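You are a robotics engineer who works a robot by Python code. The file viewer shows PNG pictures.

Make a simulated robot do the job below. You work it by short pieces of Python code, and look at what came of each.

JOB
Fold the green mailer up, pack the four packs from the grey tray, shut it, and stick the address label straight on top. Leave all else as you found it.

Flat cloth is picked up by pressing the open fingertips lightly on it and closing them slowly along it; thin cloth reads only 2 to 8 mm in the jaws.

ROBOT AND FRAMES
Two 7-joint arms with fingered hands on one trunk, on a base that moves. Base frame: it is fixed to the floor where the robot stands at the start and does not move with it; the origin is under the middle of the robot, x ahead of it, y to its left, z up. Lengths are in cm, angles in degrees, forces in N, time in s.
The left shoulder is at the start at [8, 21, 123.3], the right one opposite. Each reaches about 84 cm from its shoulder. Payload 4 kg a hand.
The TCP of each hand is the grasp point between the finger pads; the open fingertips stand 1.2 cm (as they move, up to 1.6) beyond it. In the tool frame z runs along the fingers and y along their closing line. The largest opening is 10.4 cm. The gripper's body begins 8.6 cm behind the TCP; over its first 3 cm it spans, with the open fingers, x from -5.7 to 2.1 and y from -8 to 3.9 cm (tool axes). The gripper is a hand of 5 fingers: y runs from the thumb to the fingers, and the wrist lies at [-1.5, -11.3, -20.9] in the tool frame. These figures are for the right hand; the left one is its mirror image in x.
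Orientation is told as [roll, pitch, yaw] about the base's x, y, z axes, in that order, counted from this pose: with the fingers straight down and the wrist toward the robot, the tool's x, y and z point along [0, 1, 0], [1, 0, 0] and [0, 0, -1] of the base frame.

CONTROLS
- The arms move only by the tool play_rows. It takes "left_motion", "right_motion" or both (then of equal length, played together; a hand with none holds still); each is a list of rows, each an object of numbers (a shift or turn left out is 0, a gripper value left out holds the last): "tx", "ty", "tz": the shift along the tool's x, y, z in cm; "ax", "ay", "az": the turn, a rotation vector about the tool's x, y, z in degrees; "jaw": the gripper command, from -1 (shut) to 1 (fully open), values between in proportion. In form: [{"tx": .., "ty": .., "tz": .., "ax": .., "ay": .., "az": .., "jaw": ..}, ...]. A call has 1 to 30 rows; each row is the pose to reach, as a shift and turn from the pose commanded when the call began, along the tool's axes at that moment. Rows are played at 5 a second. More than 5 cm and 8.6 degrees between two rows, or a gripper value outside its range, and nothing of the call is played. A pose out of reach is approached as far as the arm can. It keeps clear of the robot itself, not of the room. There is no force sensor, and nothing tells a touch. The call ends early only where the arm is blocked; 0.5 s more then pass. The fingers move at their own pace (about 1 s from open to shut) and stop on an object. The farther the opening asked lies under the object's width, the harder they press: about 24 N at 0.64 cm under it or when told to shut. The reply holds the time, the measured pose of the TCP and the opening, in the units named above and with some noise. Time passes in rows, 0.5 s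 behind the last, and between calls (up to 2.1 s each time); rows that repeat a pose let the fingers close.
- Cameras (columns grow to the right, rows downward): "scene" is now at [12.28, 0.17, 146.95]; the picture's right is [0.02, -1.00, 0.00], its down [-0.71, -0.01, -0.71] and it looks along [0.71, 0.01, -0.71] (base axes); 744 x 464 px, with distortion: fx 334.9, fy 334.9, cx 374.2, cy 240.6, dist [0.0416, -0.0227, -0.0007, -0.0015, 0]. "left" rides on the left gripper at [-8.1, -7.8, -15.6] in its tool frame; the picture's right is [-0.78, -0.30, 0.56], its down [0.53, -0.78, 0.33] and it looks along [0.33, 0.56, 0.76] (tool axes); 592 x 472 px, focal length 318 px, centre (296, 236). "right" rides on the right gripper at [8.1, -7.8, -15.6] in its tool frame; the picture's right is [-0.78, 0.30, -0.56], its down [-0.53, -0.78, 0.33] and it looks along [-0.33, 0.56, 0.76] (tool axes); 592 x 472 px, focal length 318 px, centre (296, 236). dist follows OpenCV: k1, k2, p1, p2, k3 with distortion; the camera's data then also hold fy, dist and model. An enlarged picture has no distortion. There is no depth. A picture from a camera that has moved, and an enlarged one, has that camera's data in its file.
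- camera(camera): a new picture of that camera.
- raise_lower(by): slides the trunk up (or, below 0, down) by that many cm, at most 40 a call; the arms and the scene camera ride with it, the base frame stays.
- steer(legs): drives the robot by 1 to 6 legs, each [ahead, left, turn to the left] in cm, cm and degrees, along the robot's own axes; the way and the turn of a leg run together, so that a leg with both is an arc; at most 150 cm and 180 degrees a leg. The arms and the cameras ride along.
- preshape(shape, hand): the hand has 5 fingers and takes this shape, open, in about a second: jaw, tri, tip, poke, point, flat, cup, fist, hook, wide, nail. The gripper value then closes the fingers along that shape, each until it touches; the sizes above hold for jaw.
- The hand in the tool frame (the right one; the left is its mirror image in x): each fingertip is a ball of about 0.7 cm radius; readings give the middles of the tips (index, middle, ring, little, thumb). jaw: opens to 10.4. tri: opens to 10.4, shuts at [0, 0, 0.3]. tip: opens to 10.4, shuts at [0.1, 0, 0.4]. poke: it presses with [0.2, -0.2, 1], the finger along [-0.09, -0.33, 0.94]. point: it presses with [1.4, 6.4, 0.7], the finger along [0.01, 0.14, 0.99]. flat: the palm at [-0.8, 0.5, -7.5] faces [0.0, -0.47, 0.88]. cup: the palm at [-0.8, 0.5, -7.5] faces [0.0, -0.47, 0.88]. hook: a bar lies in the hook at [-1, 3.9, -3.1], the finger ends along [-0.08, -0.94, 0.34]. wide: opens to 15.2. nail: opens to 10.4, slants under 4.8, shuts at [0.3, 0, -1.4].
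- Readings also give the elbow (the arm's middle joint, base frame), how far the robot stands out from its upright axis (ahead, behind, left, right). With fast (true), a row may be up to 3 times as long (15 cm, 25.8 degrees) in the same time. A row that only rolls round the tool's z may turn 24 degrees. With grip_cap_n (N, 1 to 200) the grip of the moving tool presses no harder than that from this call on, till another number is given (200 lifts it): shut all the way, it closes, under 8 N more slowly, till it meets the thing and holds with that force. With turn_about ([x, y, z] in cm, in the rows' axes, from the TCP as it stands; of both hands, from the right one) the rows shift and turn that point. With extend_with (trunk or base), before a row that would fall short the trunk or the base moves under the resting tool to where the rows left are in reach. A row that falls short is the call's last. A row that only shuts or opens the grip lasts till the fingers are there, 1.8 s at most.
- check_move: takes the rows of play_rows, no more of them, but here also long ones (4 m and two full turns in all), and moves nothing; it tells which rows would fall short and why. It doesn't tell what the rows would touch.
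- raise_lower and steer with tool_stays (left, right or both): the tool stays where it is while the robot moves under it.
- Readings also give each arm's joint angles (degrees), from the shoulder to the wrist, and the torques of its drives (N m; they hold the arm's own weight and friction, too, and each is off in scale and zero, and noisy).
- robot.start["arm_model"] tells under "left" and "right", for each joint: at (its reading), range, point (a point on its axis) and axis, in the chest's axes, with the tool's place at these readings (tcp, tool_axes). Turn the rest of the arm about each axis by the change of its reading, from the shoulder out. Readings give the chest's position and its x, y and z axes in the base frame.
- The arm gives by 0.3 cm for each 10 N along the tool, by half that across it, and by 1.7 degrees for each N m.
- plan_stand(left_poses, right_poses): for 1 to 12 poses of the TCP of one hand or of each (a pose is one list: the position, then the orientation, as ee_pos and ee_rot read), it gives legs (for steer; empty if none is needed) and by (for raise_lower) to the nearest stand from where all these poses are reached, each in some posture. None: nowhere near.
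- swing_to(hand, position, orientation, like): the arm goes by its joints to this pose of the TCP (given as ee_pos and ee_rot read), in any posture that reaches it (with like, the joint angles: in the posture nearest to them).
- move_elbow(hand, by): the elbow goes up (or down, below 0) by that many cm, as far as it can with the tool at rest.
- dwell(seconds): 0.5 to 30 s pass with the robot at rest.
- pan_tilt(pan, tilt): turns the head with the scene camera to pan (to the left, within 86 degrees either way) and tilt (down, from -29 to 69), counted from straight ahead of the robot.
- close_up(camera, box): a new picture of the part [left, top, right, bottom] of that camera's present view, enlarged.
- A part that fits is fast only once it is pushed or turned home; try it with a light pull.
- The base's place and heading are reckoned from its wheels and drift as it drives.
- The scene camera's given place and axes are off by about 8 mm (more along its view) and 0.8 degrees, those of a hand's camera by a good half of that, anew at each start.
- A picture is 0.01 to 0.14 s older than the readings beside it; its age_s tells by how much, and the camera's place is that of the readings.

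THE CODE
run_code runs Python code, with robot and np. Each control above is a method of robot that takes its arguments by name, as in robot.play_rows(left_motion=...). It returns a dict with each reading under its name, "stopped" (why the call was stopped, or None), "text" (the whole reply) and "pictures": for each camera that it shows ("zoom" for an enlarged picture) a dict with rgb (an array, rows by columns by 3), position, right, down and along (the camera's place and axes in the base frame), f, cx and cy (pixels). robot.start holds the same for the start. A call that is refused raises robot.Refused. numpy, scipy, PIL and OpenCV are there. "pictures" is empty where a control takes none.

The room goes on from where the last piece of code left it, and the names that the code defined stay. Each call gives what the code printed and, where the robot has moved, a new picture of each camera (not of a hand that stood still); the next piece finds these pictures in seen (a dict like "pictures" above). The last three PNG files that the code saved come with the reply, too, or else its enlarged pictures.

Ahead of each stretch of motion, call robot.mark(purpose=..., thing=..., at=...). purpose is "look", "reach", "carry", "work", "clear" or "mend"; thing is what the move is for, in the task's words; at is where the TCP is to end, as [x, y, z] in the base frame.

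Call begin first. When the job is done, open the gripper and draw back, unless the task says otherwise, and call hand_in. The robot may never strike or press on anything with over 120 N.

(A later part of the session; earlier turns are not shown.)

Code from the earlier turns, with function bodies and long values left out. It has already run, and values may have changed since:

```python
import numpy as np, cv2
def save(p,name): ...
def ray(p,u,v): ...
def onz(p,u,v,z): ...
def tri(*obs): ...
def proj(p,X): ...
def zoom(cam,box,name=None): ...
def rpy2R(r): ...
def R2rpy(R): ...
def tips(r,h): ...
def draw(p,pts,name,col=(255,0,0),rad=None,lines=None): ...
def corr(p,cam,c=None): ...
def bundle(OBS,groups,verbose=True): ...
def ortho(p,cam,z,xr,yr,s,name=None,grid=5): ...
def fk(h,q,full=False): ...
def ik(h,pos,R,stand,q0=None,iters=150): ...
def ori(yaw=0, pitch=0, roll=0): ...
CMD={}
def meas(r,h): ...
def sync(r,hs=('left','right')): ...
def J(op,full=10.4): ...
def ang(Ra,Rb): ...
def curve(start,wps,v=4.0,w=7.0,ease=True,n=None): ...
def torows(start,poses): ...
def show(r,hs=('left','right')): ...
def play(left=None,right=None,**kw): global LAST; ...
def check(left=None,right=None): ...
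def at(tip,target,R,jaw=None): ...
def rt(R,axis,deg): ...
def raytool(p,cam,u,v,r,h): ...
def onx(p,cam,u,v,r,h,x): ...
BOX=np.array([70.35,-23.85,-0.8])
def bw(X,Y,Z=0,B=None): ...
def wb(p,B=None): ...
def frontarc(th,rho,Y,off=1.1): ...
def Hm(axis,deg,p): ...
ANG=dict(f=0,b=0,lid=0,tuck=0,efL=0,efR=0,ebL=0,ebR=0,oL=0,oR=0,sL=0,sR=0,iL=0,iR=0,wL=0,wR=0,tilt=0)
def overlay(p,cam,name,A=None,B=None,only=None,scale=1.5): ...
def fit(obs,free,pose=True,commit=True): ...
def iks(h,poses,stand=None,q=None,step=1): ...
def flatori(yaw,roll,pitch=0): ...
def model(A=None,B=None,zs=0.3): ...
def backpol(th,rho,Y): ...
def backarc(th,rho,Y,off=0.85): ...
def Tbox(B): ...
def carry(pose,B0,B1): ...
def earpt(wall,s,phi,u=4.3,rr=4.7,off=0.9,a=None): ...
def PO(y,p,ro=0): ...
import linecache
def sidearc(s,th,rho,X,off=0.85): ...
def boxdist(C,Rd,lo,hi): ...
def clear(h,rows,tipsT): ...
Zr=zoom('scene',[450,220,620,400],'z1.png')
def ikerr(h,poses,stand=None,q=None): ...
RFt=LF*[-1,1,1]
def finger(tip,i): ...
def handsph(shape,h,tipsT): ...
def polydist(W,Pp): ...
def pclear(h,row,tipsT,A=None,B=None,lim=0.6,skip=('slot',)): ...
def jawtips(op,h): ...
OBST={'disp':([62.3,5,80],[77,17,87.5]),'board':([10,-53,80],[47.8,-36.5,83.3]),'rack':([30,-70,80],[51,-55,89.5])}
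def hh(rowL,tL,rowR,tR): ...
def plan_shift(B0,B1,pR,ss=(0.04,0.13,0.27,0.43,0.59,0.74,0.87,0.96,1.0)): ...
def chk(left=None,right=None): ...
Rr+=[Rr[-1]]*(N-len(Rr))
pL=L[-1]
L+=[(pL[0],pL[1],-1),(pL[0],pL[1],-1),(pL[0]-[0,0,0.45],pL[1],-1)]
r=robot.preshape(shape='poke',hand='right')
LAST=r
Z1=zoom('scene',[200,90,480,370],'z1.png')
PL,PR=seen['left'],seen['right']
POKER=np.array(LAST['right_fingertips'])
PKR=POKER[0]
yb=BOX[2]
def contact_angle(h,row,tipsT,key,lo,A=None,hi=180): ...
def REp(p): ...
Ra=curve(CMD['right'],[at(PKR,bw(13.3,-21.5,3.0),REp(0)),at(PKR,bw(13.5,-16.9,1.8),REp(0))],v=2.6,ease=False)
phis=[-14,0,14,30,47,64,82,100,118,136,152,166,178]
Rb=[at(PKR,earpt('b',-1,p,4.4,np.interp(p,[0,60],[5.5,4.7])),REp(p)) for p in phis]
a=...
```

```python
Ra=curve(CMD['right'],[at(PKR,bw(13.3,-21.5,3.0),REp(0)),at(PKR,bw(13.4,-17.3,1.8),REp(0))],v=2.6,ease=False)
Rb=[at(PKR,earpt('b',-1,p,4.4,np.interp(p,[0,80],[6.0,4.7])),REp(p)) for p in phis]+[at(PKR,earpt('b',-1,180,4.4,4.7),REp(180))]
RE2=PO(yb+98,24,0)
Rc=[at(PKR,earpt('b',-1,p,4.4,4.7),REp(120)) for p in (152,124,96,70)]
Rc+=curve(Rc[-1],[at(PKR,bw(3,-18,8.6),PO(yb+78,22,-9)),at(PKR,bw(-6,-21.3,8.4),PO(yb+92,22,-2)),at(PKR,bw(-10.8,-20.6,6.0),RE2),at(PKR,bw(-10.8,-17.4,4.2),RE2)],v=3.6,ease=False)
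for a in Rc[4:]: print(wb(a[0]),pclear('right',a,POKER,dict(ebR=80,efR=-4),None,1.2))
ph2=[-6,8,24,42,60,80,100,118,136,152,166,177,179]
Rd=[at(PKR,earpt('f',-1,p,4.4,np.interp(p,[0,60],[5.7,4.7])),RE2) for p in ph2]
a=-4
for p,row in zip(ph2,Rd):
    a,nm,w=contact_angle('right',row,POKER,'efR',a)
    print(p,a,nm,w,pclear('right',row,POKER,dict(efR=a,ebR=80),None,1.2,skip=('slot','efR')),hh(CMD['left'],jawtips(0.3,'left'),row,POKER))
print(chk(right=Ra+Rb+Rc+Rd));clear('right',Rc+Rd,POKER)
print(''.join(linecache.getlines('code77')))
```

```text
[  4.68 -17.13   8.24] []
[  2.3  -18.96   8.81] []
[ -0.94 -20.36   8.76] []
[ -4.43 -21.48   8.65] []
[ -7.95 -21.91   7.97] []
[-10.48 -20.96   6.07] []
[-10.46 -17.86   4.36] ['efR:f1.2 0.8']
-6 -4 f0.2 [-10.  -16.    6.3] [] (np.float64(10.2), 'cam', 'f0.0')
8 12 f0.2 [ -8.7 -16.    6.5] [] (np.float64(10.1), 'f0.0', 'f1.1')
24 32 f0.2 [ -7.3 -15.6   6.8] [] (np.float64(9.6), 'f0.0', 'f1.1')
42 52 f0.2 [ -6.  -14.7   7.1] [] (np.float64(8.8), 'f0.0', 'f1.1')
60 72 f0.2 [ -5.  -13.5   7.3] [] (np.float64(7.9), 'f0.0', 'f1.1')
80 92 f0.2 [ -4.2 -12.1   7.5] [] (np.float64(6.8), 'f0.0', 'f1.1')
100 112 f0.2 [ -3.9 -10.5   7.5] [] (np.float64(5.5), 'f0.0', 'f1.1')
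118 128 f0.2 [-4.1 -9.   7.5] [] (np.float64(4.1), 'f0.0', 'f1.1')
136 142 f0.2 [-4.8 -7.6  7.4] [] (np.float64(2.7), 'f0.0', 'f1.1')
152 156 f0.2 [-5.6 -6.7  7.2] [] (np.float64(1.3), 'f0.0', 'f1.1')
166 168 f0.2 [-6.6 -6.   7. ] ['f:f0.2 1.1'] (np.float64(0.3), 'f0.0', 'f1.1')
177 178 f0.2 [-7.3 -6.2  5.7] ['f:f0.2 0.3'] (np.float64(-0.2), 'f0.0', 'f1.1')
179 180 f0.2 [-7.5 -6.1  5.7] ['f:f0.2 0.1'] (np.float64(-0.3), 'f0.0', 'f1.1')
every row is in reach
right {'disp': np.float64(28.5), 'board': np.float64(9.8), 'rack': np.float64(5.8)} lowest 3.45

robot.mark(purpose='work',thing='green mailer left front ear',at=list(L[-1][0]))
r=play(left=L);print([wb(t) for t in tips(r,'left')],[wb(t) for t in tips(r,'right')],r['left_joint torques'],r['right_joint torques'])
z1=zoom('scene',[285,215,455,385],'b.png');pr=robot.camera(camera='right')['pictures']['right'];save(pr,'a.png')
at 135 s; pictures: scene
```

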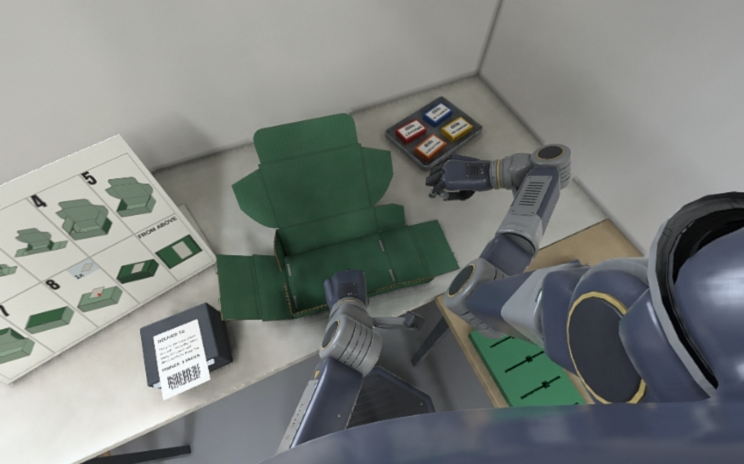

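```python
def RE2p(p): return PO(yb+98,np.interp(p,[40,150],[24,35]),0)
ph2=[-6,8,24,42,60,80,100,118,136,152,166,176,178]
Rd=[at(PKR,earpt('f',-1,p,4.4,np.interp(p,[0,60,150],[5.7,4.7,4.1])),RE2p(p)) for p in ph2]
a=-4
for p,row in zip(ph2,Rd):
    a,nm,w=contact_angle('right',row,POKER,'efR',a)
    print(p,a,nm,w,pclear('right',row,POKER,dict(efR=a,ebR=80),None,1.0,skip=('slot','efR')),hh(CMD['left'],jawtips(0.3,'left'),row,POKER))
print(chk(right=Ra+Rb+Rc+Rd));clear('right',Rc+Rd,POKER)
```

```text
-6 -4 f0.2 [-10.  -16.    6.3] [] (np.float64(10.2), 'cam', 'f0.0')
8 12 f0.2 [ -8.7 -16.    6.5] [] (np.float64(10.1), 'f0.0', 'f1.1')
24 32 f0.2 [ -7.3 -15.6   6.8] [] (np.float64(9.6), 'f0.0', 'f1.1')
42 52 f0.2 [ -6.  -14.7   7.1] [] (np.float64(8.9), 'f0.0', 'f1.1')
60 72 f0.2 [ -5.  -13.6   7.3] [] (np.float64(8.1), 'f0.0', 'f1.1')
80 92 f0.2 [ -4.3 -12.2   7.5] [] (np.float64(7.1), 'f0.0', 'f1.1')
100 110 f0.2 [ -4.1 -10.7   7.6] [] (np.float64(5.9), 'f0.0', 'f1.1')
118 126 f0.2 [-4.4 -9.5  7.5] [] (np.float64(4.7), 'f0.0', 'f1.1')
136 140 f0.2 [-5.  -8.4  7.4] [] (np.float64(3.5), 'f0.0', 'f1.1')
152 154 f0.2 [-5.9 -7.6  7.3] [] (np.float64(2.6), 'f0.0', 'f1.1')
166 168 f0.2 [-6.7 -7.   7.1] [] (np.float64(1.7), 'f0.0', 'f1.1')
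176 176 tip0 [-7.1 -7.2  4.7] ['f:tip0 0.3'] (np.float64(1.3), 'f0.0', 'f1.1')
178 178 tip0 [-7.2 -7.2  4.7] ['f:tip0 0.2'] (np.float64(1.3), 'f0.0', 'f1.1')
every row is in reach
right {'disp': np.float64(30.1), 'board': np.float64(9.8), 'rack': np.float64(5.8)} lowest 3.45
at 135 s; pictures: scene
```

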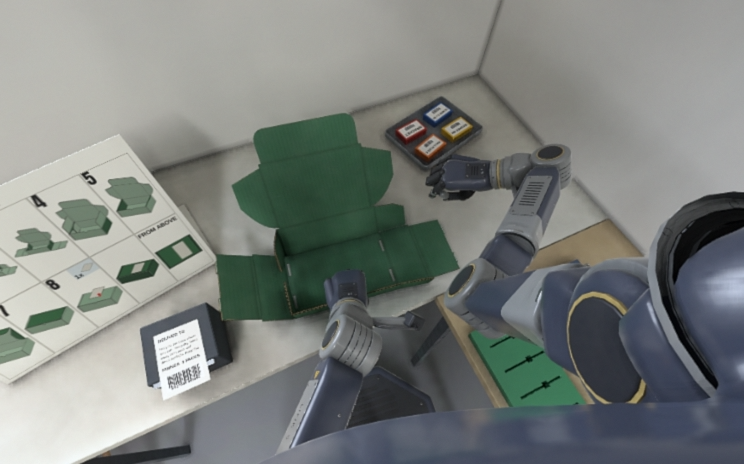

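```python
robot.mark(purpose='work',thing='green mailer right back ear',at=list(Rb[-1][0]))
r=play(right=Ra+Rb)
Zb=zoom('scene',[320,170,470,310],'z0.png')
robot.mark(purpose='reach',thing='green mailer right front ear',at=list(Rc[-2][0]))
r=play(right=Rc[:-1]);ANG['ebR']=80
Z1=zoom('scene',[200,90,480,370],'z1.png');overlay(Z1,'scene','z2.png')
```

```text
t 139.7 stopped None chest z 130.35
  right [ 80.05 -29.77  84.4 ] [-14.1, -23.8, 60.5] err [-0.08  0.   -0.13] 0.2deg w 0.01 elbow [41.44, -30.34, 100.48] q [-15.0, 8.7, 32.3, 76.0, 58.3, -74.5, -104.0]
t 142.8 stopped None chest z 130.38
  right [ 58.06 -39.45  86.09] [-0.2, -24.0, 86.2] err [-0.19  0.01  0.02] 0.4deg w 0.01 elbow [34.05, -40.56, 102.25] q [92.9, 21.4, -70.8, 75.7, 73.9, -115.0, -114.0]
at 143 s; pictures: scene, right, z0.png, z1.png, z2.png
```

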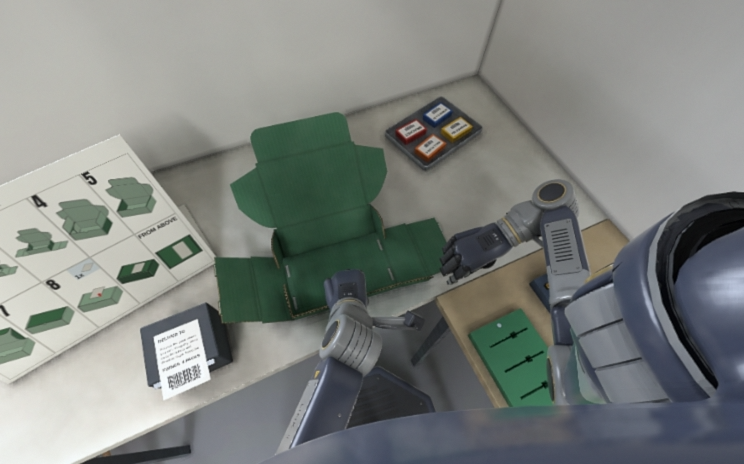

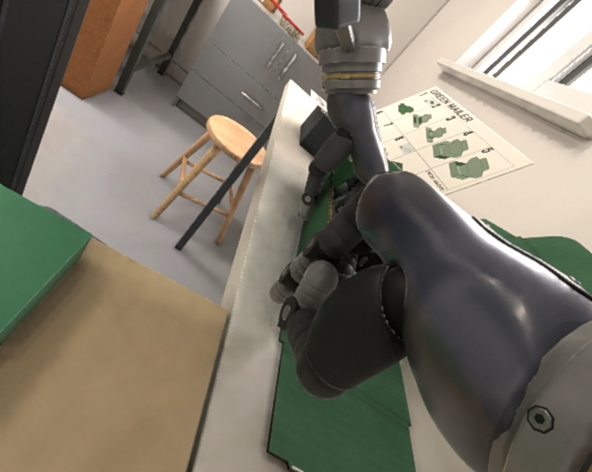

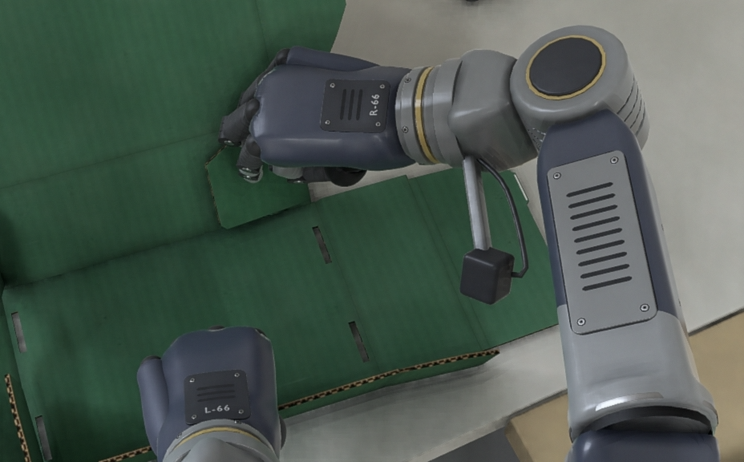

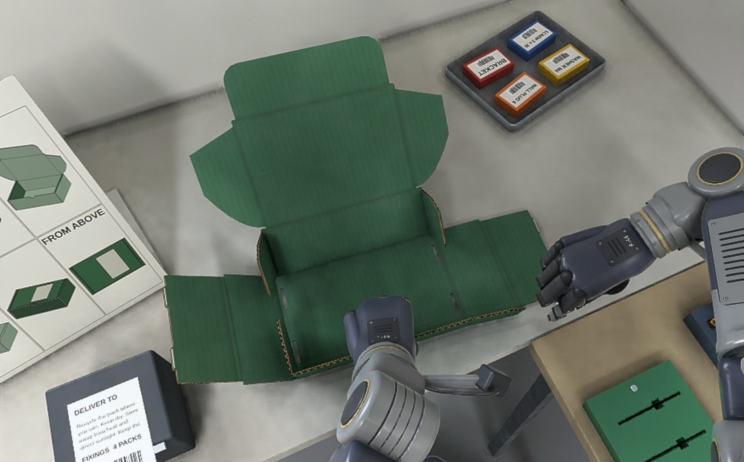

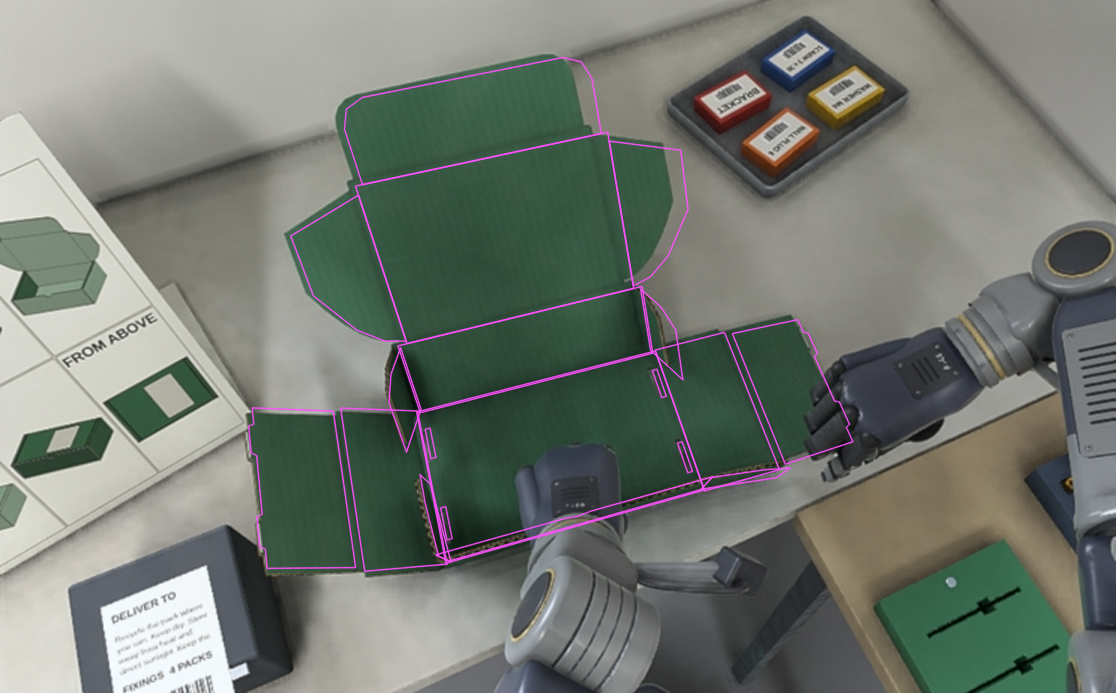

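```python
fit([(Z1,'scene',527,210,'iR',10),(Z1,'scene',190,155,'wL',4),(Z1,'scene',442,95,'wR',4),(Z1,'scene',164,275,'iL',10),(Z1,'scene',177,383,'iL',1),(Z1,'scene',445,243,'ebR',1),(Z1,'scene',392,83,'lid',2),(Z1,'scene',231,121,'lid',1),(Z1,'scene',292,374,'f',1)],['f','b','oL','ebR','wR'])
yb=BOX[2]
Rd=[at(PKR,bw(-10.7,-17.6,4.3),RE2p(0))]+[at(PKR,earpt('f',-1,p,4.4,np.interp(p,[0,60,150],[5.7,4.7,4.1])),RE2p(p)) for p in ph2]
print(hh(CMD['left'],jawtips(0.3,'left'),Rd[-1],POKER),chk(right=Rd))
```

```text
BOX [ 72.88 -20.77  -9.98] {'f': np.float64(75.1), 'b': np.float64(47.2), 'oL': np.float64(35.4), 'ebR': np.float64(85.5), 'wR': np.float64(12.9)} res cm [0.2  0.11 0.11 0.11 0.07 0.19 0.04 0.11 0.16]
(np.float64(1.2), 'f0.0', 'f1.1') every row is in reach
at 143 s; pictures: scene
```

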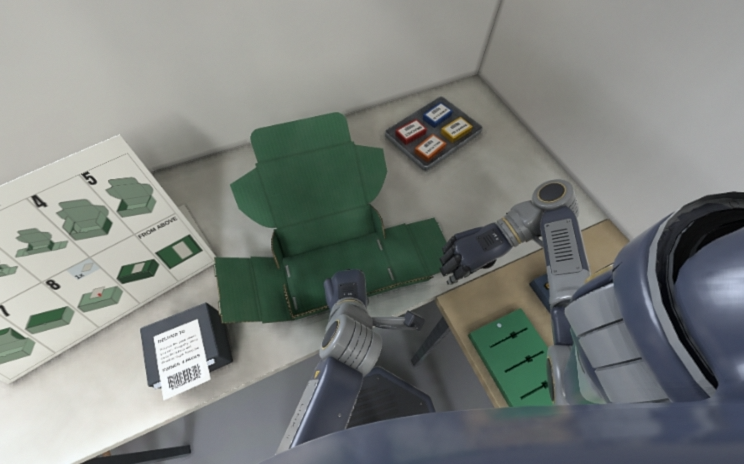

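```python
ANG['f']=76.5;OBST['rack']=([30,-71,80],[51,-55,86.8])
Rd=[at(PKR,bw(-10.7,-17.6,4.3),RE2p(0))]+[at(PKR,earpt('f',-1,p,4.4,np.interp(p,[0,60,150],[5.7,4.7,4.1])),RE2p(p)) for p in ph2]
RM=RFt[1];RUR=flatori(yb+68,0,12)
Re=[at(PKR,earpt('f',-1,p,4.4,4.2),RE2p(p)) for p in (152,126,100,74)]
stop=at(RM,bw(-5.5,-27.5,10.5),flatori(yb+68,0,10))
Re+=curve(Re[-1],[(bw(-6,-18.5,6.0),PO(yb+92,23,0)),(bw(-8,-29,7),PO(yb+76,14,0)),stop],v=4,ease=False)
for a in Re[4:]: print(wb(a[0]),pclear('right',a,POKER,dict(ebR=85,efR=85),None,1.2))
clear('right',Re,POKER);clear('right',Re[-1:],RFt);clear('right',Re[-1:],jawtips(10.4,'right'))
Rf=curve(stop,[at(RM,bw(-6.3,-28.8,4.0),RUR),at(RM,bw(-5.2,-25.2,1.4),RUR),at(RM,bw(-3.3,-21.5,1.1),RUR)],v=2.5)
clear('right',Rf,RFt)
Rg=curve(Rf[-1],[at(RM,sidearc(-1,t,r_,-2.8),RUR) for t,r_ in ((20,9.9),(35,9.7),(50,9.5),(65,9.3),(80,9.2),(95,9.2))],v=1.8)
pl=wb(CMD['left'][0]);print(pl)
Lu=curve(CMD['left'],[(bw(pl[0]+0.7,pl[1],5.4),CMD['left'][1]),(bw(pl[0]+2.3,pl[1],8.4),CMD['left'][1])],v=1.8)
print(chk(right=Rd[::3]+Re[::2]+[stop]+Rf[::2]+Rg[::2],left=[CMD['left']]*12+Lu[::2]+Lu[-1:]*3+[CMD['left']]))
```

```text
[ -5.69 -17.43   5.88] []
[ -6.6  -21.22   6.33] []
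[ -7.24 -25.1    6.78] []
[ -7.99 -28.96   7.  ] []
[ -9.04 -32.75   6.98] []
[-10.29 -36.5    6.82] []
right {'disp': np.float64(31.1), 'board': np.float64(8.6), 'rack': np.float64(4.4)} lowest 4.37
right {'disp': np.float64(51.0), 'board': np.float64(11.0), 'rack': np.float64(6.5)} lowest 9.8
right {'disp': np.float64(54.0), 'board': np.float64(8.4), 'rack': np.float64(1.2)} lowest 4.77
right {'disp': np.float64(45.4), 'board': np.float64(5.0), 'rack': np.float64(-0.2)} lowest 0.4
[-8.04 -1.37  1.85]
every row is in reach
at 143 s; pictures: scene
```

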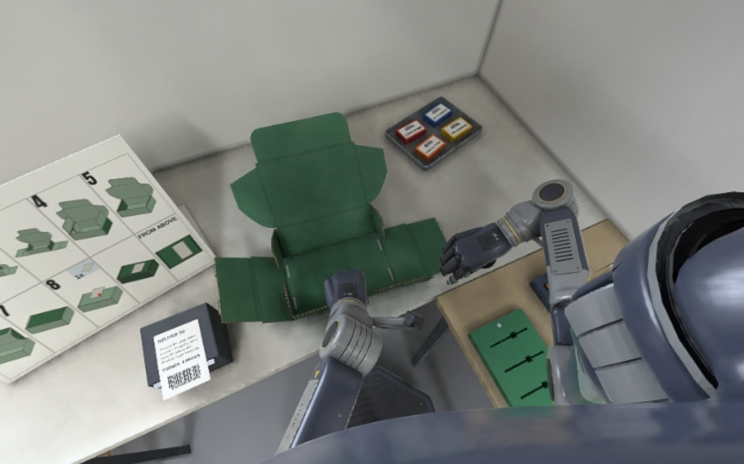

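```python
for yw,pt in ((76,12),(80,10),(76,8)):
    RUR=flatori(yb+yw,0,pt);stop=at(RM,bw(-4.5,-27.5,9.0),flatori(yb+yw,0,10))
    Rf=curve(stop,[at(RM,bw(-5.2,-28.6,4.0),RUR),at(RM,bw(-4.6,-25.2,1.4),RUR),at(RM,bw(-3.4,-21.5,1.1),RUR)],v=2.5)
    clear('right',Rf,RFt);clear('right',[stop],jawtips(10.4,'right'))
    Rg=curve(Rf[-1],[at(RM,sidearc(-1,t,r_,-2.8),RUR) for t,r_ in ((20,9.9),(35,9.7),(50,9.5),(65,9.3),(80,9.2),(95,9.2))],v=1.8)
    Re=[at(PKR,earpt('f',-1,p,4.4,4.2),RE2p(p)) for p in (152,126,100,74)]
    Re+=curve(Re[-1],[(bw(-6,-18.5,6.0),PO(yb+92,23,0)),(bw(-6.8,-29,6),PO(yb+82,14,0)),stop],v=4,ease=False)
    print(chk(right=Rd[::3]+Re[::2]+[stop]+Rf[::2]+Rg[::2],left=[CMD['left']]*12+Lu[::2]+Lu[-1:]*3+[CMD['left']]))
```

```text
right {'disp': np.float64(45.7), 'board': np.float64(6.1), 'rack': np.float64(1.6)} lowest 0.4
right {'disp': np.float64(54.6), 'board': np.float64(11.0), 'rack': np.float64(3.8)} lowest 3.27
every row is in reach
right {'disp': np.float64(45.7), 'board': np.float64(7.3), 'rack': np.float64(2.3)} lowest 0.4
right {'disp': np.float64(54.8), 'board': np.float64(12.1), 'rack': np.float64(4.8)} lowest 3.27
every row is in reach
right {'disp': np.float64(45.7), 'board': np.float64(7.2), 'rack': np.float64(2.7)} lowest 0.4
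right {'disp': np.float64(54.6), 'board': np.float64(11.0), 'rack': np.float64(3.8)} lowest 3.27
every row is in reach
at 143 s; pictures: scene
```

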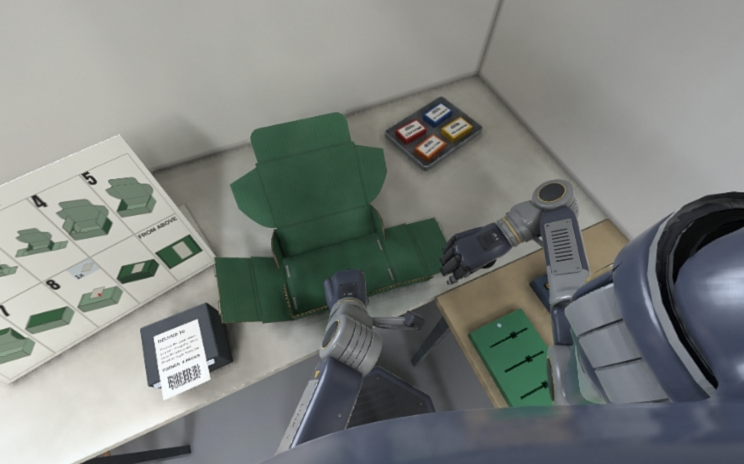

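```python
yw,pt=77,10
RUR=flatori(yb+yw,0,pt);stop=at(RM,bw(-4.8,-28.3,8.5),RUR)
Re=[at(PKR,earpt('f',-1,p,4.4,4.2),RE2p(p)) for p in (152,126,100,74)]
Re+=curve(Re[-1],[(bw(-6,-18.5,6.0),PO(yb+92,23,0)),(bw(-6.8,-29,6),PO(yb+82,14,0)),stop],v=4,ease=False)
robot.mark(purpose='work',thing='green mailer right front ear',at=list(Rd[-1][0]))
r=play(right=Rd)
Zb=zoom('scene',[300,200,470,360],'z0.png')
if not r['stopped']:
    robot.mark(purpose='reach',thing='green mailer right side panel',at=list(stop[0]))
    r=play(right=Re);ANG['efR']=87
    r=robot.preshape(shape='flat',hand='right');LAST=r;show(r);print(r['right_fingertips'])
Z1=zoom('scene',[200,90,480,370],'z1.png');overlay(Z1,'scene','z2.png')
```

```text
t 146.8 stopped None chest z 130.35
  right [ 64.57 -27.09  84.63] [-0.1, -34.6, 87.9] err [-0.06  0.01 -0.1 ] 0.4deg w 0.01 elbow [37.5, -38.11, 101.26] q [72.5, 15.1, -67.9, 69.3, 81.5, -102.2, -110.1]
t 149.5 stopped None chest z 130.31
  right [ 58.14 -56.79  84.85] [0.4, -9.9, 66.8] err [-0.17 -0.07  0.03] 0.4deg w 0.01 elbow [34.22, -48.33, 105.92] q [87.0, 38.0, -59.2, 59.0, 73.9, -104.3, -115.1]
t 150.4 stopped None chest z 130.31
  left [ 64.9  -20.92  82.3 ] [0.0, -5.1, -20.5] err [ 0.17 -0.2   0.45] 0.1deg w 0.0 elbow [32.64, 7.38, 104.02] q [30.0, -27.6, -66.1, 94.0, -50.8, -47.1, 39.6]
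  right [ 58.1  -56.74  84.85] [0.4, -9.8, 66.8] err [-0.21 -0.02  0.03] 0.5deg w 9.6 elbow [33.91, -48.24, 105.78] q [87.1, 37.9, -59.2, 59.2, 73.8, -104.3, -115.1]
[[1.08, 9.5, -2.28], [-1.1, 10.34, -1.75], [-3.15, 9.26, -1.9], [-5.65, 6.61, -2.82], [4.29, 5.49, -4.71]]
at 150 s; pictures: scene, right, z0.png, z1.png, z2.png
```

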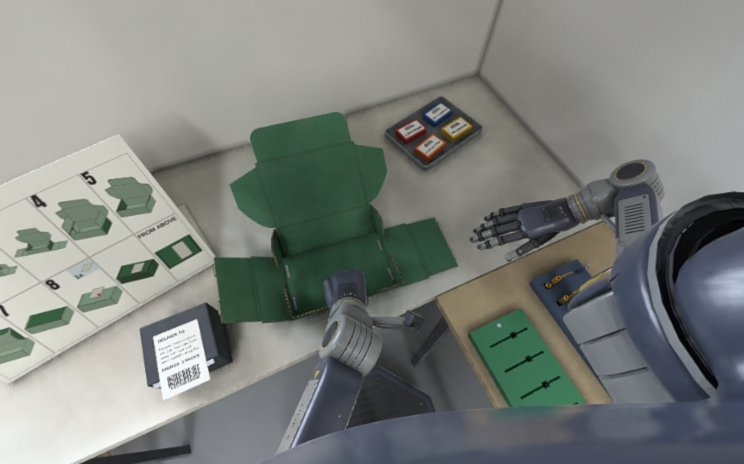

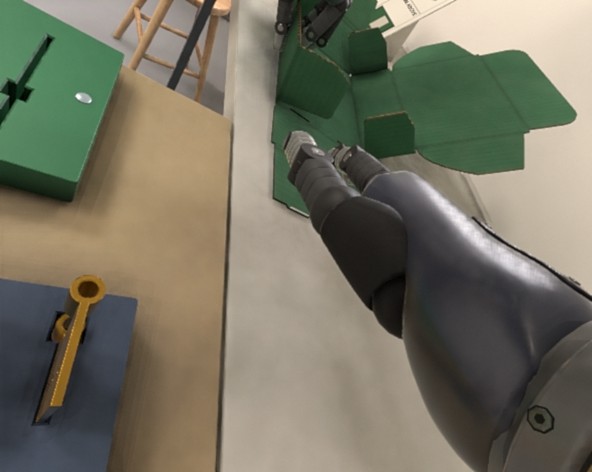

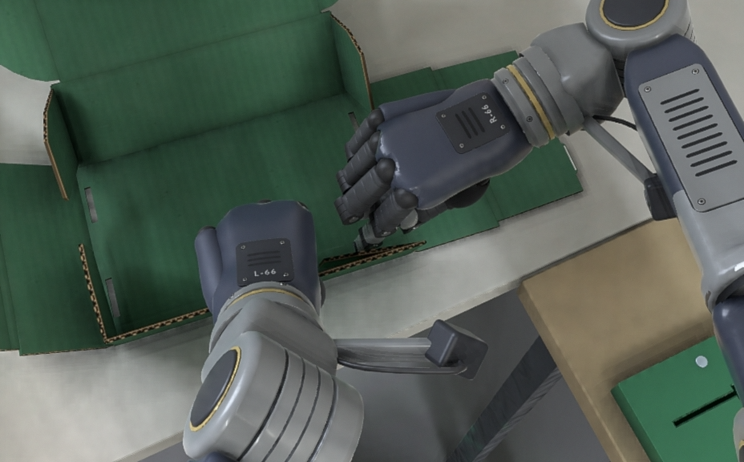

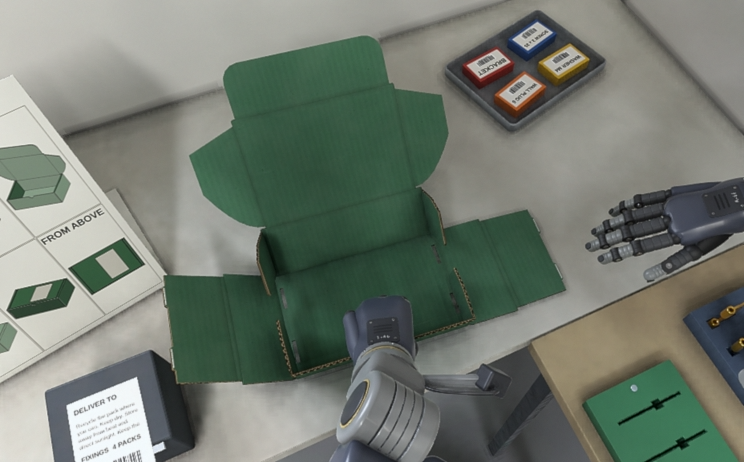

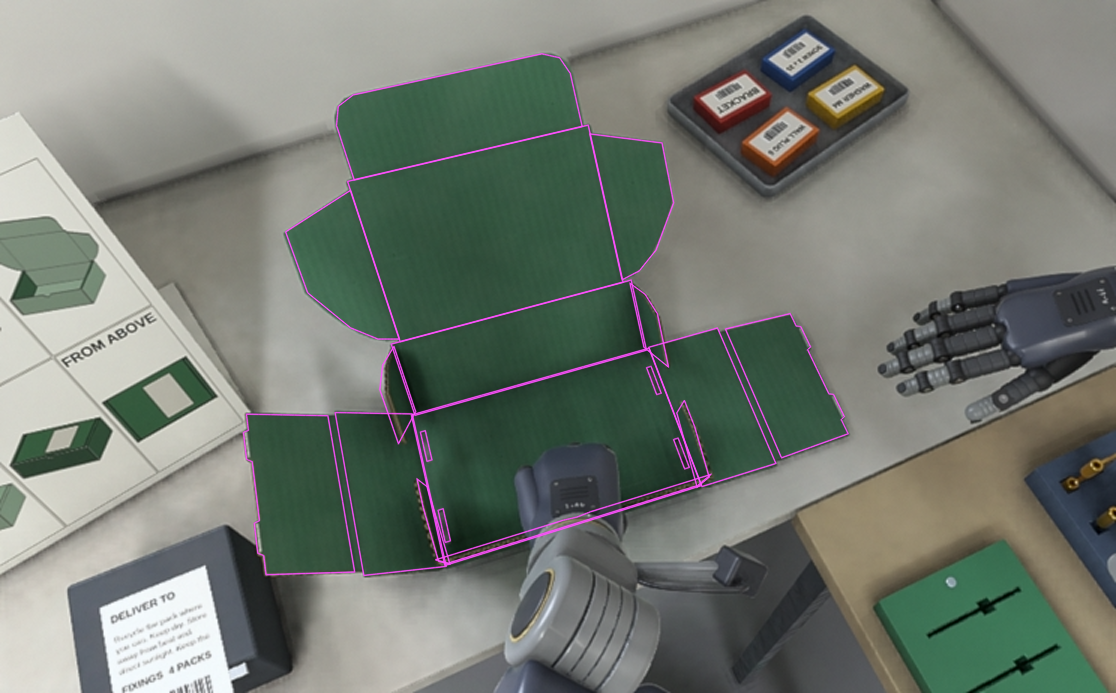

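```python
PR=seen['right']
print('hinge top',tri((corr(Zr,'scene'),433,150),(corr(PR,'right'),88,288)))
RFt=np.array(LAST['right_fingertips']);RM=RFt[1]
Lu=curve(CMD['left'],[(bw(pl[0]+0.7,pl[1],5.4),CMD['left'][1]),(bw(pl[0]+2.3,pl[1],8.6),CMD['left'][1])],v=1.8)
Rf0=curve(CMD['right'],[at(RM,bw(-5.2,-28.4,3.0),RUR)],v=1.6)
clear('right',Rf0,RFt);print(chk(left=Lu,right=Rf0))
```

```text
hinge top (array([ 48.08, -58.47,  87.14]), [0.08, 0.08])
right {'disp': np.float64(52.1), 'board': np.float64(7.2), 'rack': np.float64(2.7)} lowest 2.26
every row is in reach
at 150 s; pictures: scene
```

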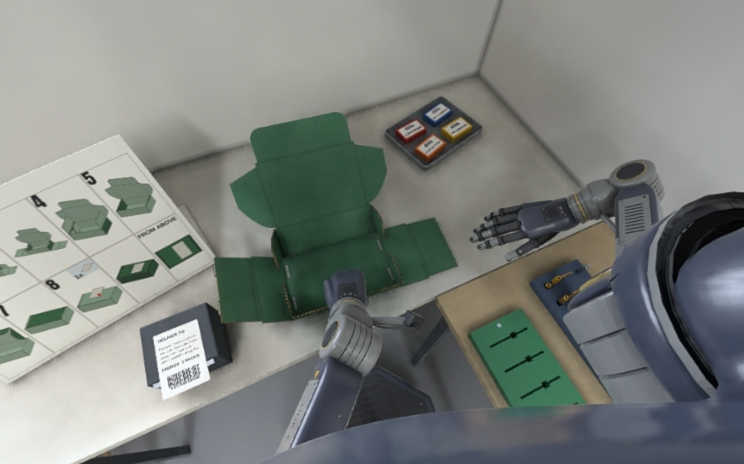

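```python
OBST['rack']=([30,-71,80],[51,-55,87.3])
robot.mark(purpose='work',thing='green mailer',at=list(Lu[-1][0]))
r=play(left=Lu,right=Rf0);ANG['tilt']=24;ANG['f']=64
Z1=zoom('scene',[200,90,480,370],'z1.png');overlay(Z1,'scene','z2.png')
```

```text
t 152.7 stopped None chest z 130.29
  left [ 67.13 -21.29  88.8 ] [0.0, -4.8, -20.8] err [ 0.14 -0.17  0.2 ] 0.3deg w 0.0 elbow [34.16, 5.69, 103.32] q [38.9, -26.1, -77.4, 103.2, -45.1, -58.8, 29.7]
  right [ 57.82 -56.51  79.72] [-0.1, -9.9, 66.9] err [-0.15 -0.01  0.24] 0.2deg w 0.0 elbow [34.72, -47.87, 105.87] q [84.9, 37.0, -61.0, 49.5, 73.3, -97.9, -123.0]
at 153 s; pictures: scene, right, left, z1.png, z2.png
```

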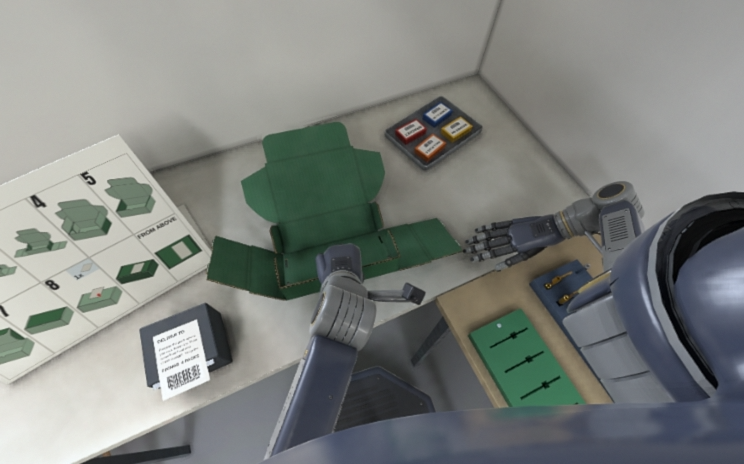

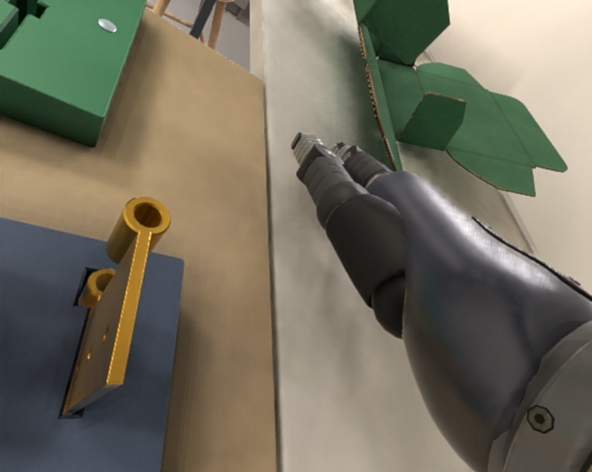

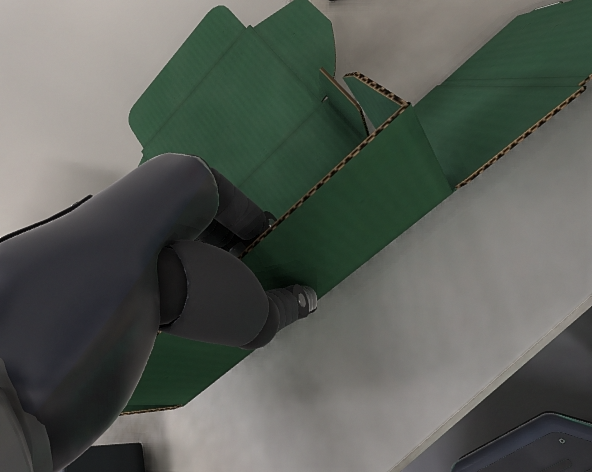

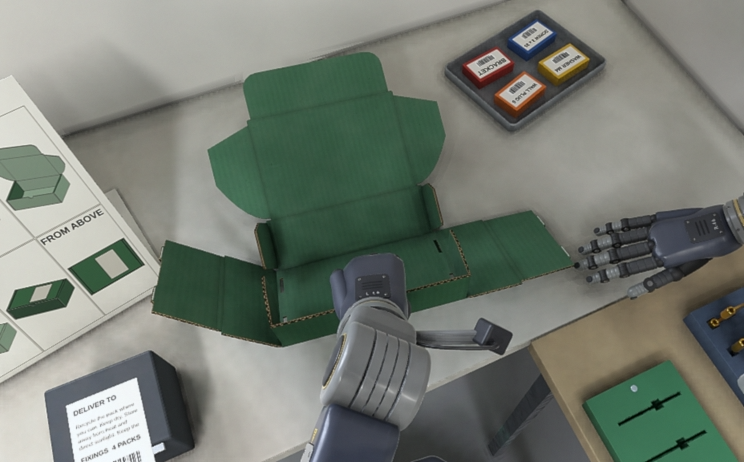

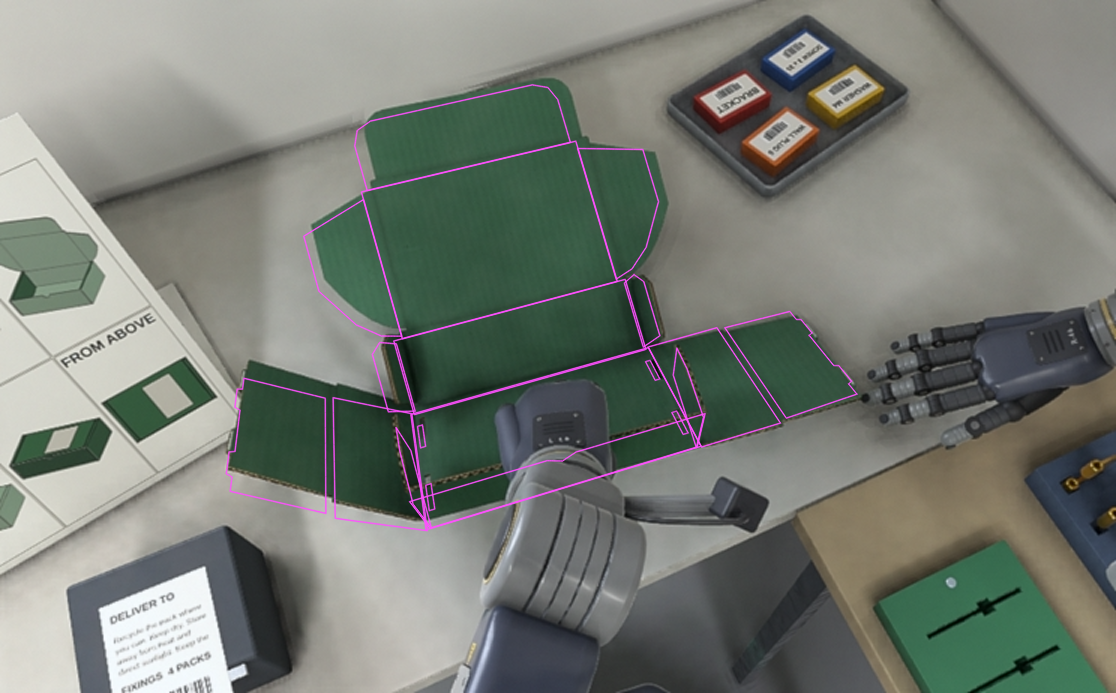

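```python
PL,PR=seen['left'],seen['right']
fit([(Z1,'scene',529,209,'iR',10),(Z1,'scene',575,266,'iR',1),(Z1,'scene',208,150,'wL',4),(Z1,'scene',436,101,'wR',4),(Z1,'scene',166,240,'iL',10),(Z1,'scene',152,311,'iL',1),(Z1,'scene',273,324,'f',1),
(PL,'left',410,103,'f',5),(PL,'left',455,190,'base',3),(PR,'right',535,195,'wR',4),(PR,'right',466,100,'ebR',2),(PL,'left',346,75,'efR',2)],['f','b','oL','tilt','ebR','efR','wR'])
yb=BOX[2]
RUR=flatori(yb+77,0,11)
Rf=curve(CMD['right'],[at(RM,bw(-4.8,-25.2,1.35),RUR),at(RM,bw(-3.6,-21.5,1.1),RUR)],v=2.3)
for a in Rf: print(pclear('right',a,RFt,None,None,2))
clear('right',Rf,RFt)
overlay(PR,'right','z3.png')
```

```text
BOX [ 73.02 -20.91 -11.98] {'f': np.float64(63.5), 'b': np.float64(50.1), 'oL': np.float64(37.0), 'tilt': np.float64(25.6), 'ebR': np.float64(90.9), 'efR': np.float64(88.9), 'wR': np.float64(-1.9)} res cm [0.28 0.33 0.08 0.21 0.1  0.12 0.43 0.06 0.23 0.39 0.07 0.13]
[]
[]
['iR:f2.2 1.3']
['iR:f2.1 0.3']
['iR:f2.1 -0.5']
right {'disp': np.float64(45.4), 'board': np.float64(6.1), 'rack': np.float64(1.6)} lowest 0.34
at 153 s; pictures: z3.png
```

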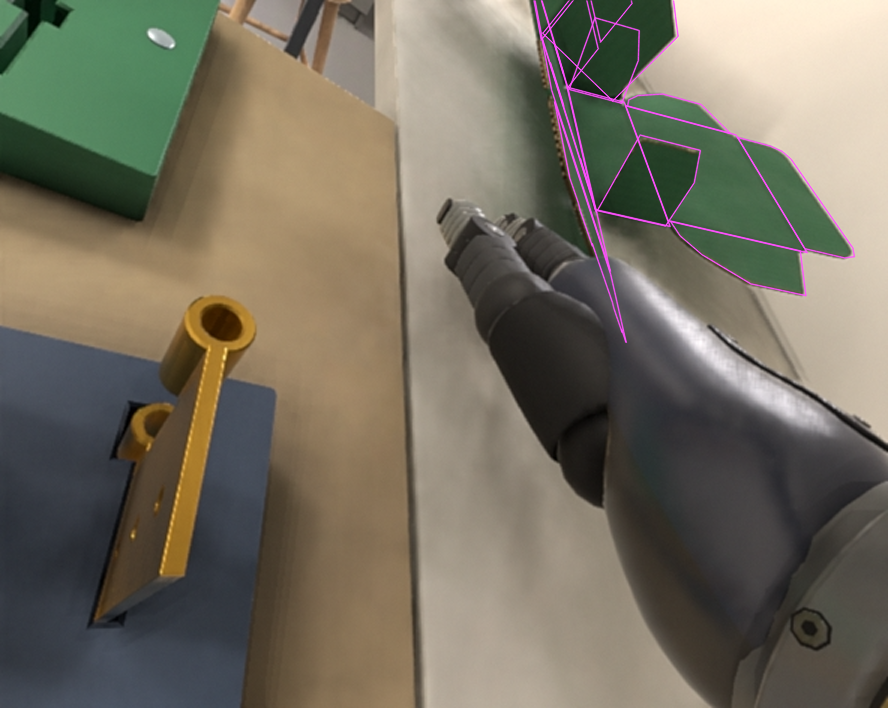

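```python
pl=wb(CMD['left'][0]);print(pl)
Lu=curve(CMD['left'],[(bw(pl[0]+0.6,pl[1],9.7),CMD['left'][1])],n=3,ease=False)
Rf=curve(CMD['right'],[at(RM,bw(-5.0,-25.6,1.4),RUR),at(RM,bw(-4.5,-22.2,1.1),RUR)],v=2.2)
for a in Rf: print(pclear('right',a,RFt,dict(tilt=28.5),None,2))
clear('right',Rf,RFt)
Ld=curve(Lu[-1],[(bw(-6.9,pl[1],5.6),CMD['left'][1]),(bw(-7.75,pl[1],1.95),CMD['left'][1])],v=1.8)
Rg=curve(Rf[-1],[at(RM,sidearc(-1,t,r_,X_),RUR) for t,r_,X_ in ((20,10.4,-4.0),(35,9.8,-3.2),(50,9.4,-2.6),(65,9.1,-2.5),(80,8.9,-2.5),(94,8.8,-2.5))],v=1.8)
L=Lu+[Lu[-1]]*(len(Rf)-len(Lu))+Ld;Rr=Rf+[Rf[-1]]*(len(Ld)-2)+Rg
print(chk(left=L,right=Rr),hh(Ld[-1],jawtips(0.3,'left'),Rg[-1],RFt))
```

```text
[-5.86 -1.46  8.6 ]
[]
[]
[]
['iR:f2.1 1.3']
['iR:f2.1 0.7']
right {'disp': np.float64(45.9), 'board': np.float64(6.2), 'rack': np.float64(1.6)} lowest 0.34
every row is in reach (np.float64(7.5), 'f0.0', 'tip0')
at 153 s; pictures: scene
```

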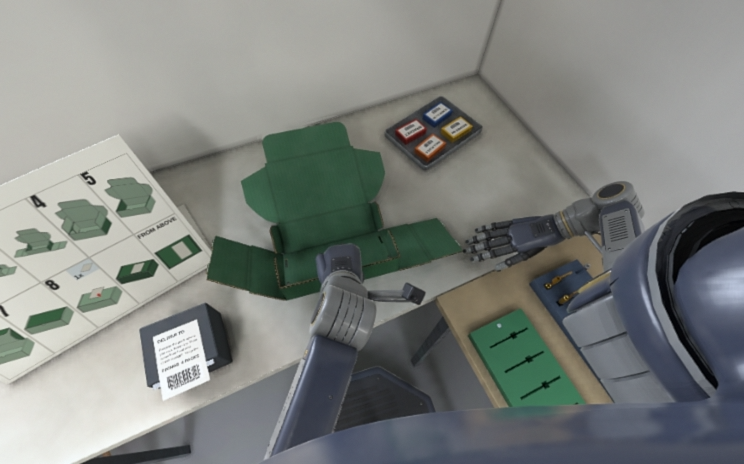

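```python
robot.mark(purpose='reach',thing='green mailer right side panel',at=list(Rf[-1][0]))
r=play(left=Lu,right=Rf)
Zb=zoom('scene',[330,170,530,330],'z0.png')
if not r['stopped']:
    robot.mark(purpose='work',thing='green mailer right side panel',at=list(Rg[-1][0]))
    r=play(left=Ld,right=[Rf[-1]]*(len(Ld)-2)+Rg);ANG.update(tilt=0,f=77,oR=90,sR=5,iR=5)
Z1=zoom('scene',[200,90,480,370],'z1.png');overlay(Z1,'scene','z2.png')
```

```text
t 154.2 stopped None chest z 130.29
  left [ 67.5  -21.39  89.81] [0.0, -4.8, -20.9] err [-0.08 -0.14  0.11] 0.4deg w 0.0 elbow [34.44, 5.25, 103.74] q [41.9, -26.0, -80.4, 104.2, -44.4, -60.6, 28.0]
  right [ 58.73 -50.1   77.51] [0.1, -10.9, 64.9] err [-0.14  0.02  0.1 ] 0.2deg w 0.0 elbow [34.07, -42.77, 102.89] q [91.3, 25.9, -63.9, 59.7, 66.9, -95.6, -118.6]
t 157.9 stopped None chest z 130.3
  left [ 65.26 -20.79  82.39] [0.2, -5.4, -20.5] err [ 0.12 -0.06  0.44] 0.5deg w 0.0 elbow [32.93, 7.4, 103.72] q [30.1, -26.9, -66.3, 94.0, -50.3, -47.4, 39.5]
  right [ 62.86 -40.38  85.41] [0.0, -11.0, 64.9] err [-0.13 -0.03  0.11] 0.1deg w 0.0 elbow [34.93, -34.65, 100.48] q [97.3, 10.7, -67.5, 88.2, 56.9, -103.7, -99.6]
at 158 s; pictures: scene, right, left, z0.png, z1.png, z2.png
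```

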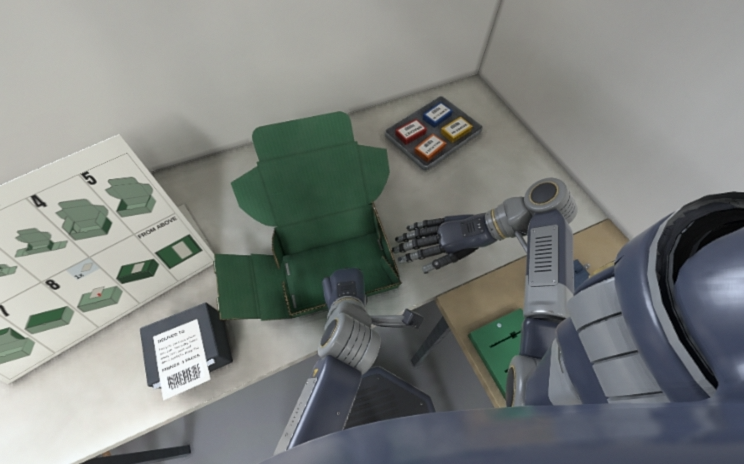

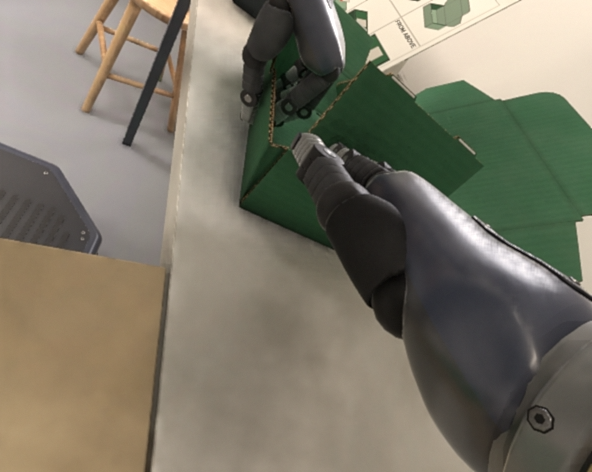

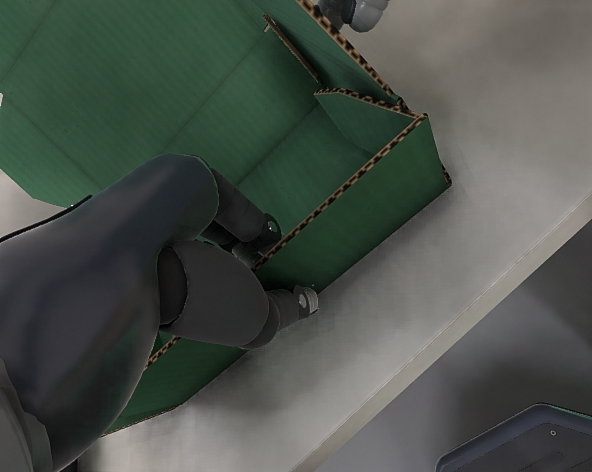

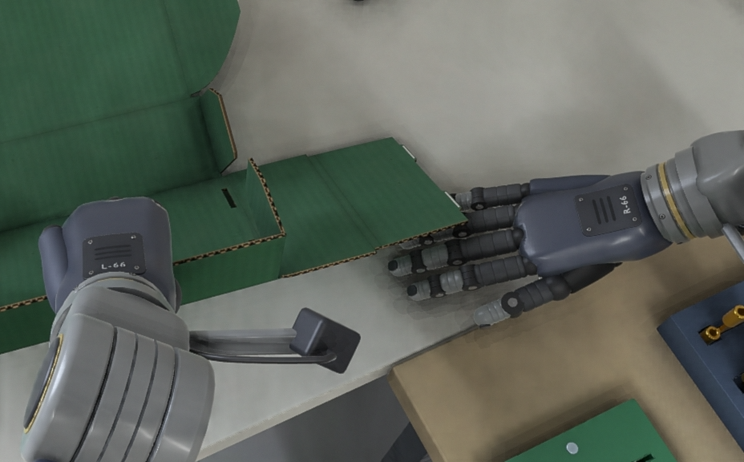

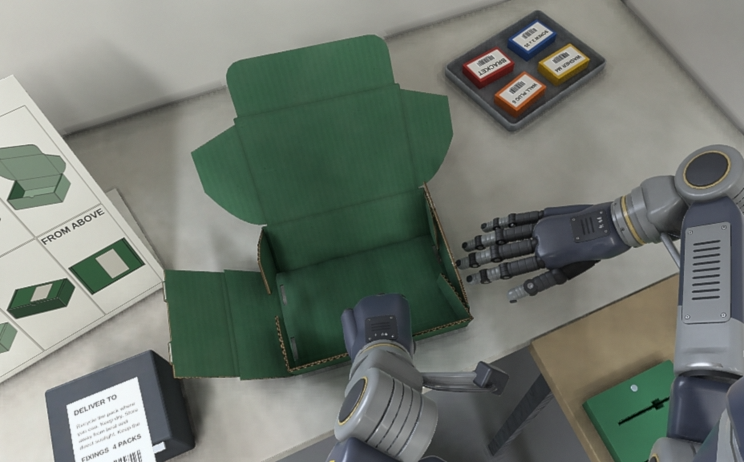

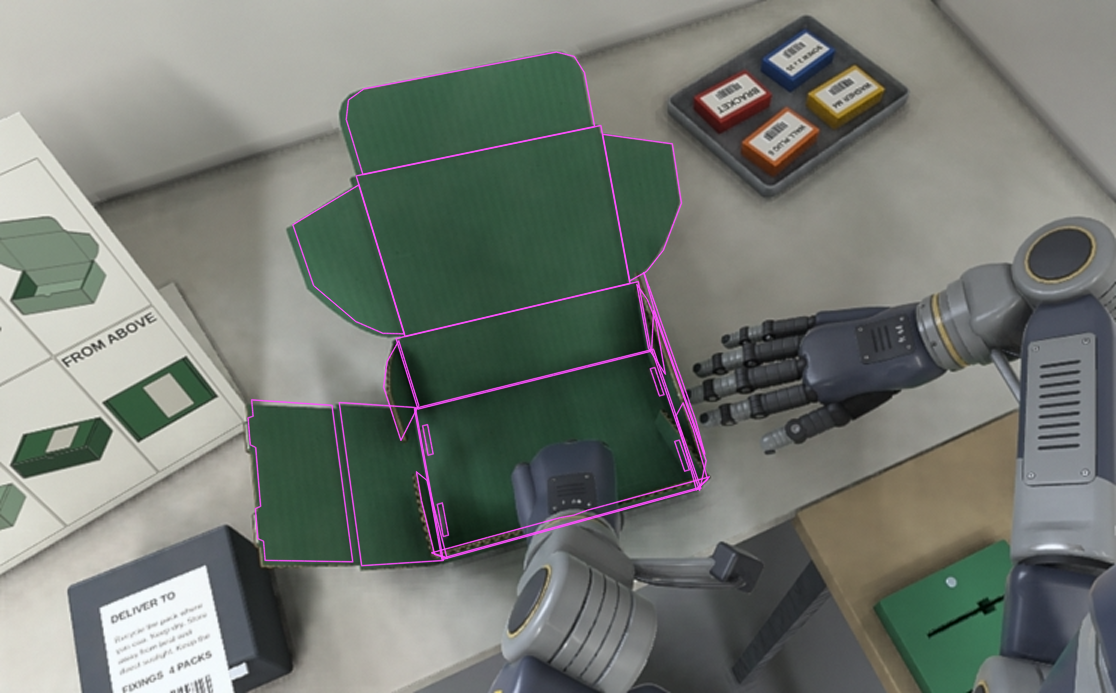

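```python
PL,PR=seen['left'],seen['right']
fit([(Z1,'scene',191,152,'wL',4),(Z1,'scene',447,96,'wR',4),(Z1,'scene',164,269,'iL',10),(Z1,'scene',174,377,'iL',1),(Z1,'scene',289,368,'f',1),
(PL,'left',427,115,'f',5),(PL,'left',450,184,'oR',0),(PR,'right',241,205,'oR',0),(PR,'right',368,62,'iR',1),(PR,'right',483,165,'iR',10),(PL,'left',316,92,'efR',2),(PL,'left',266,18,'ebR',2)],['f','b','oL','ebR','efR','oR','iR'])
RFt=np.array(LAST['right_fingertips']);print(RFt,LAST['right_joint torques'])
overlay(PL,'left','z2.png');overlay(PR,'right','z3.png')
```

```text
BOX [ 73.09 -20.85 -11.41] {'f': np.float64(76.6), 'b': np.float64(52.0), 'oL': np.float64(34.8), 'ebR': np.float64(95.4), 'efR': np.float64(104.6), 'oR': np.float64(93.4), 'iR': np.float64(5.1)} res cm [0.14 0.13 0.16 0.09 0.21 0.07 0.16 0.16 0.09 0.07 0.05 0.2 ]
[[ 1.26  9.7  -2.41]
 [-1.03 10.63 -2.01]
 [-3.3   9.81 -2.53]
 [-5.51  7.53 -3.65]
 [ 4.08  5.59 -4.63]] [-0.86, 2.34, 0.71, 4.59, 1.12, -0.2, -0.07]
at 158 s; pictures: z2.png, z3.png
```

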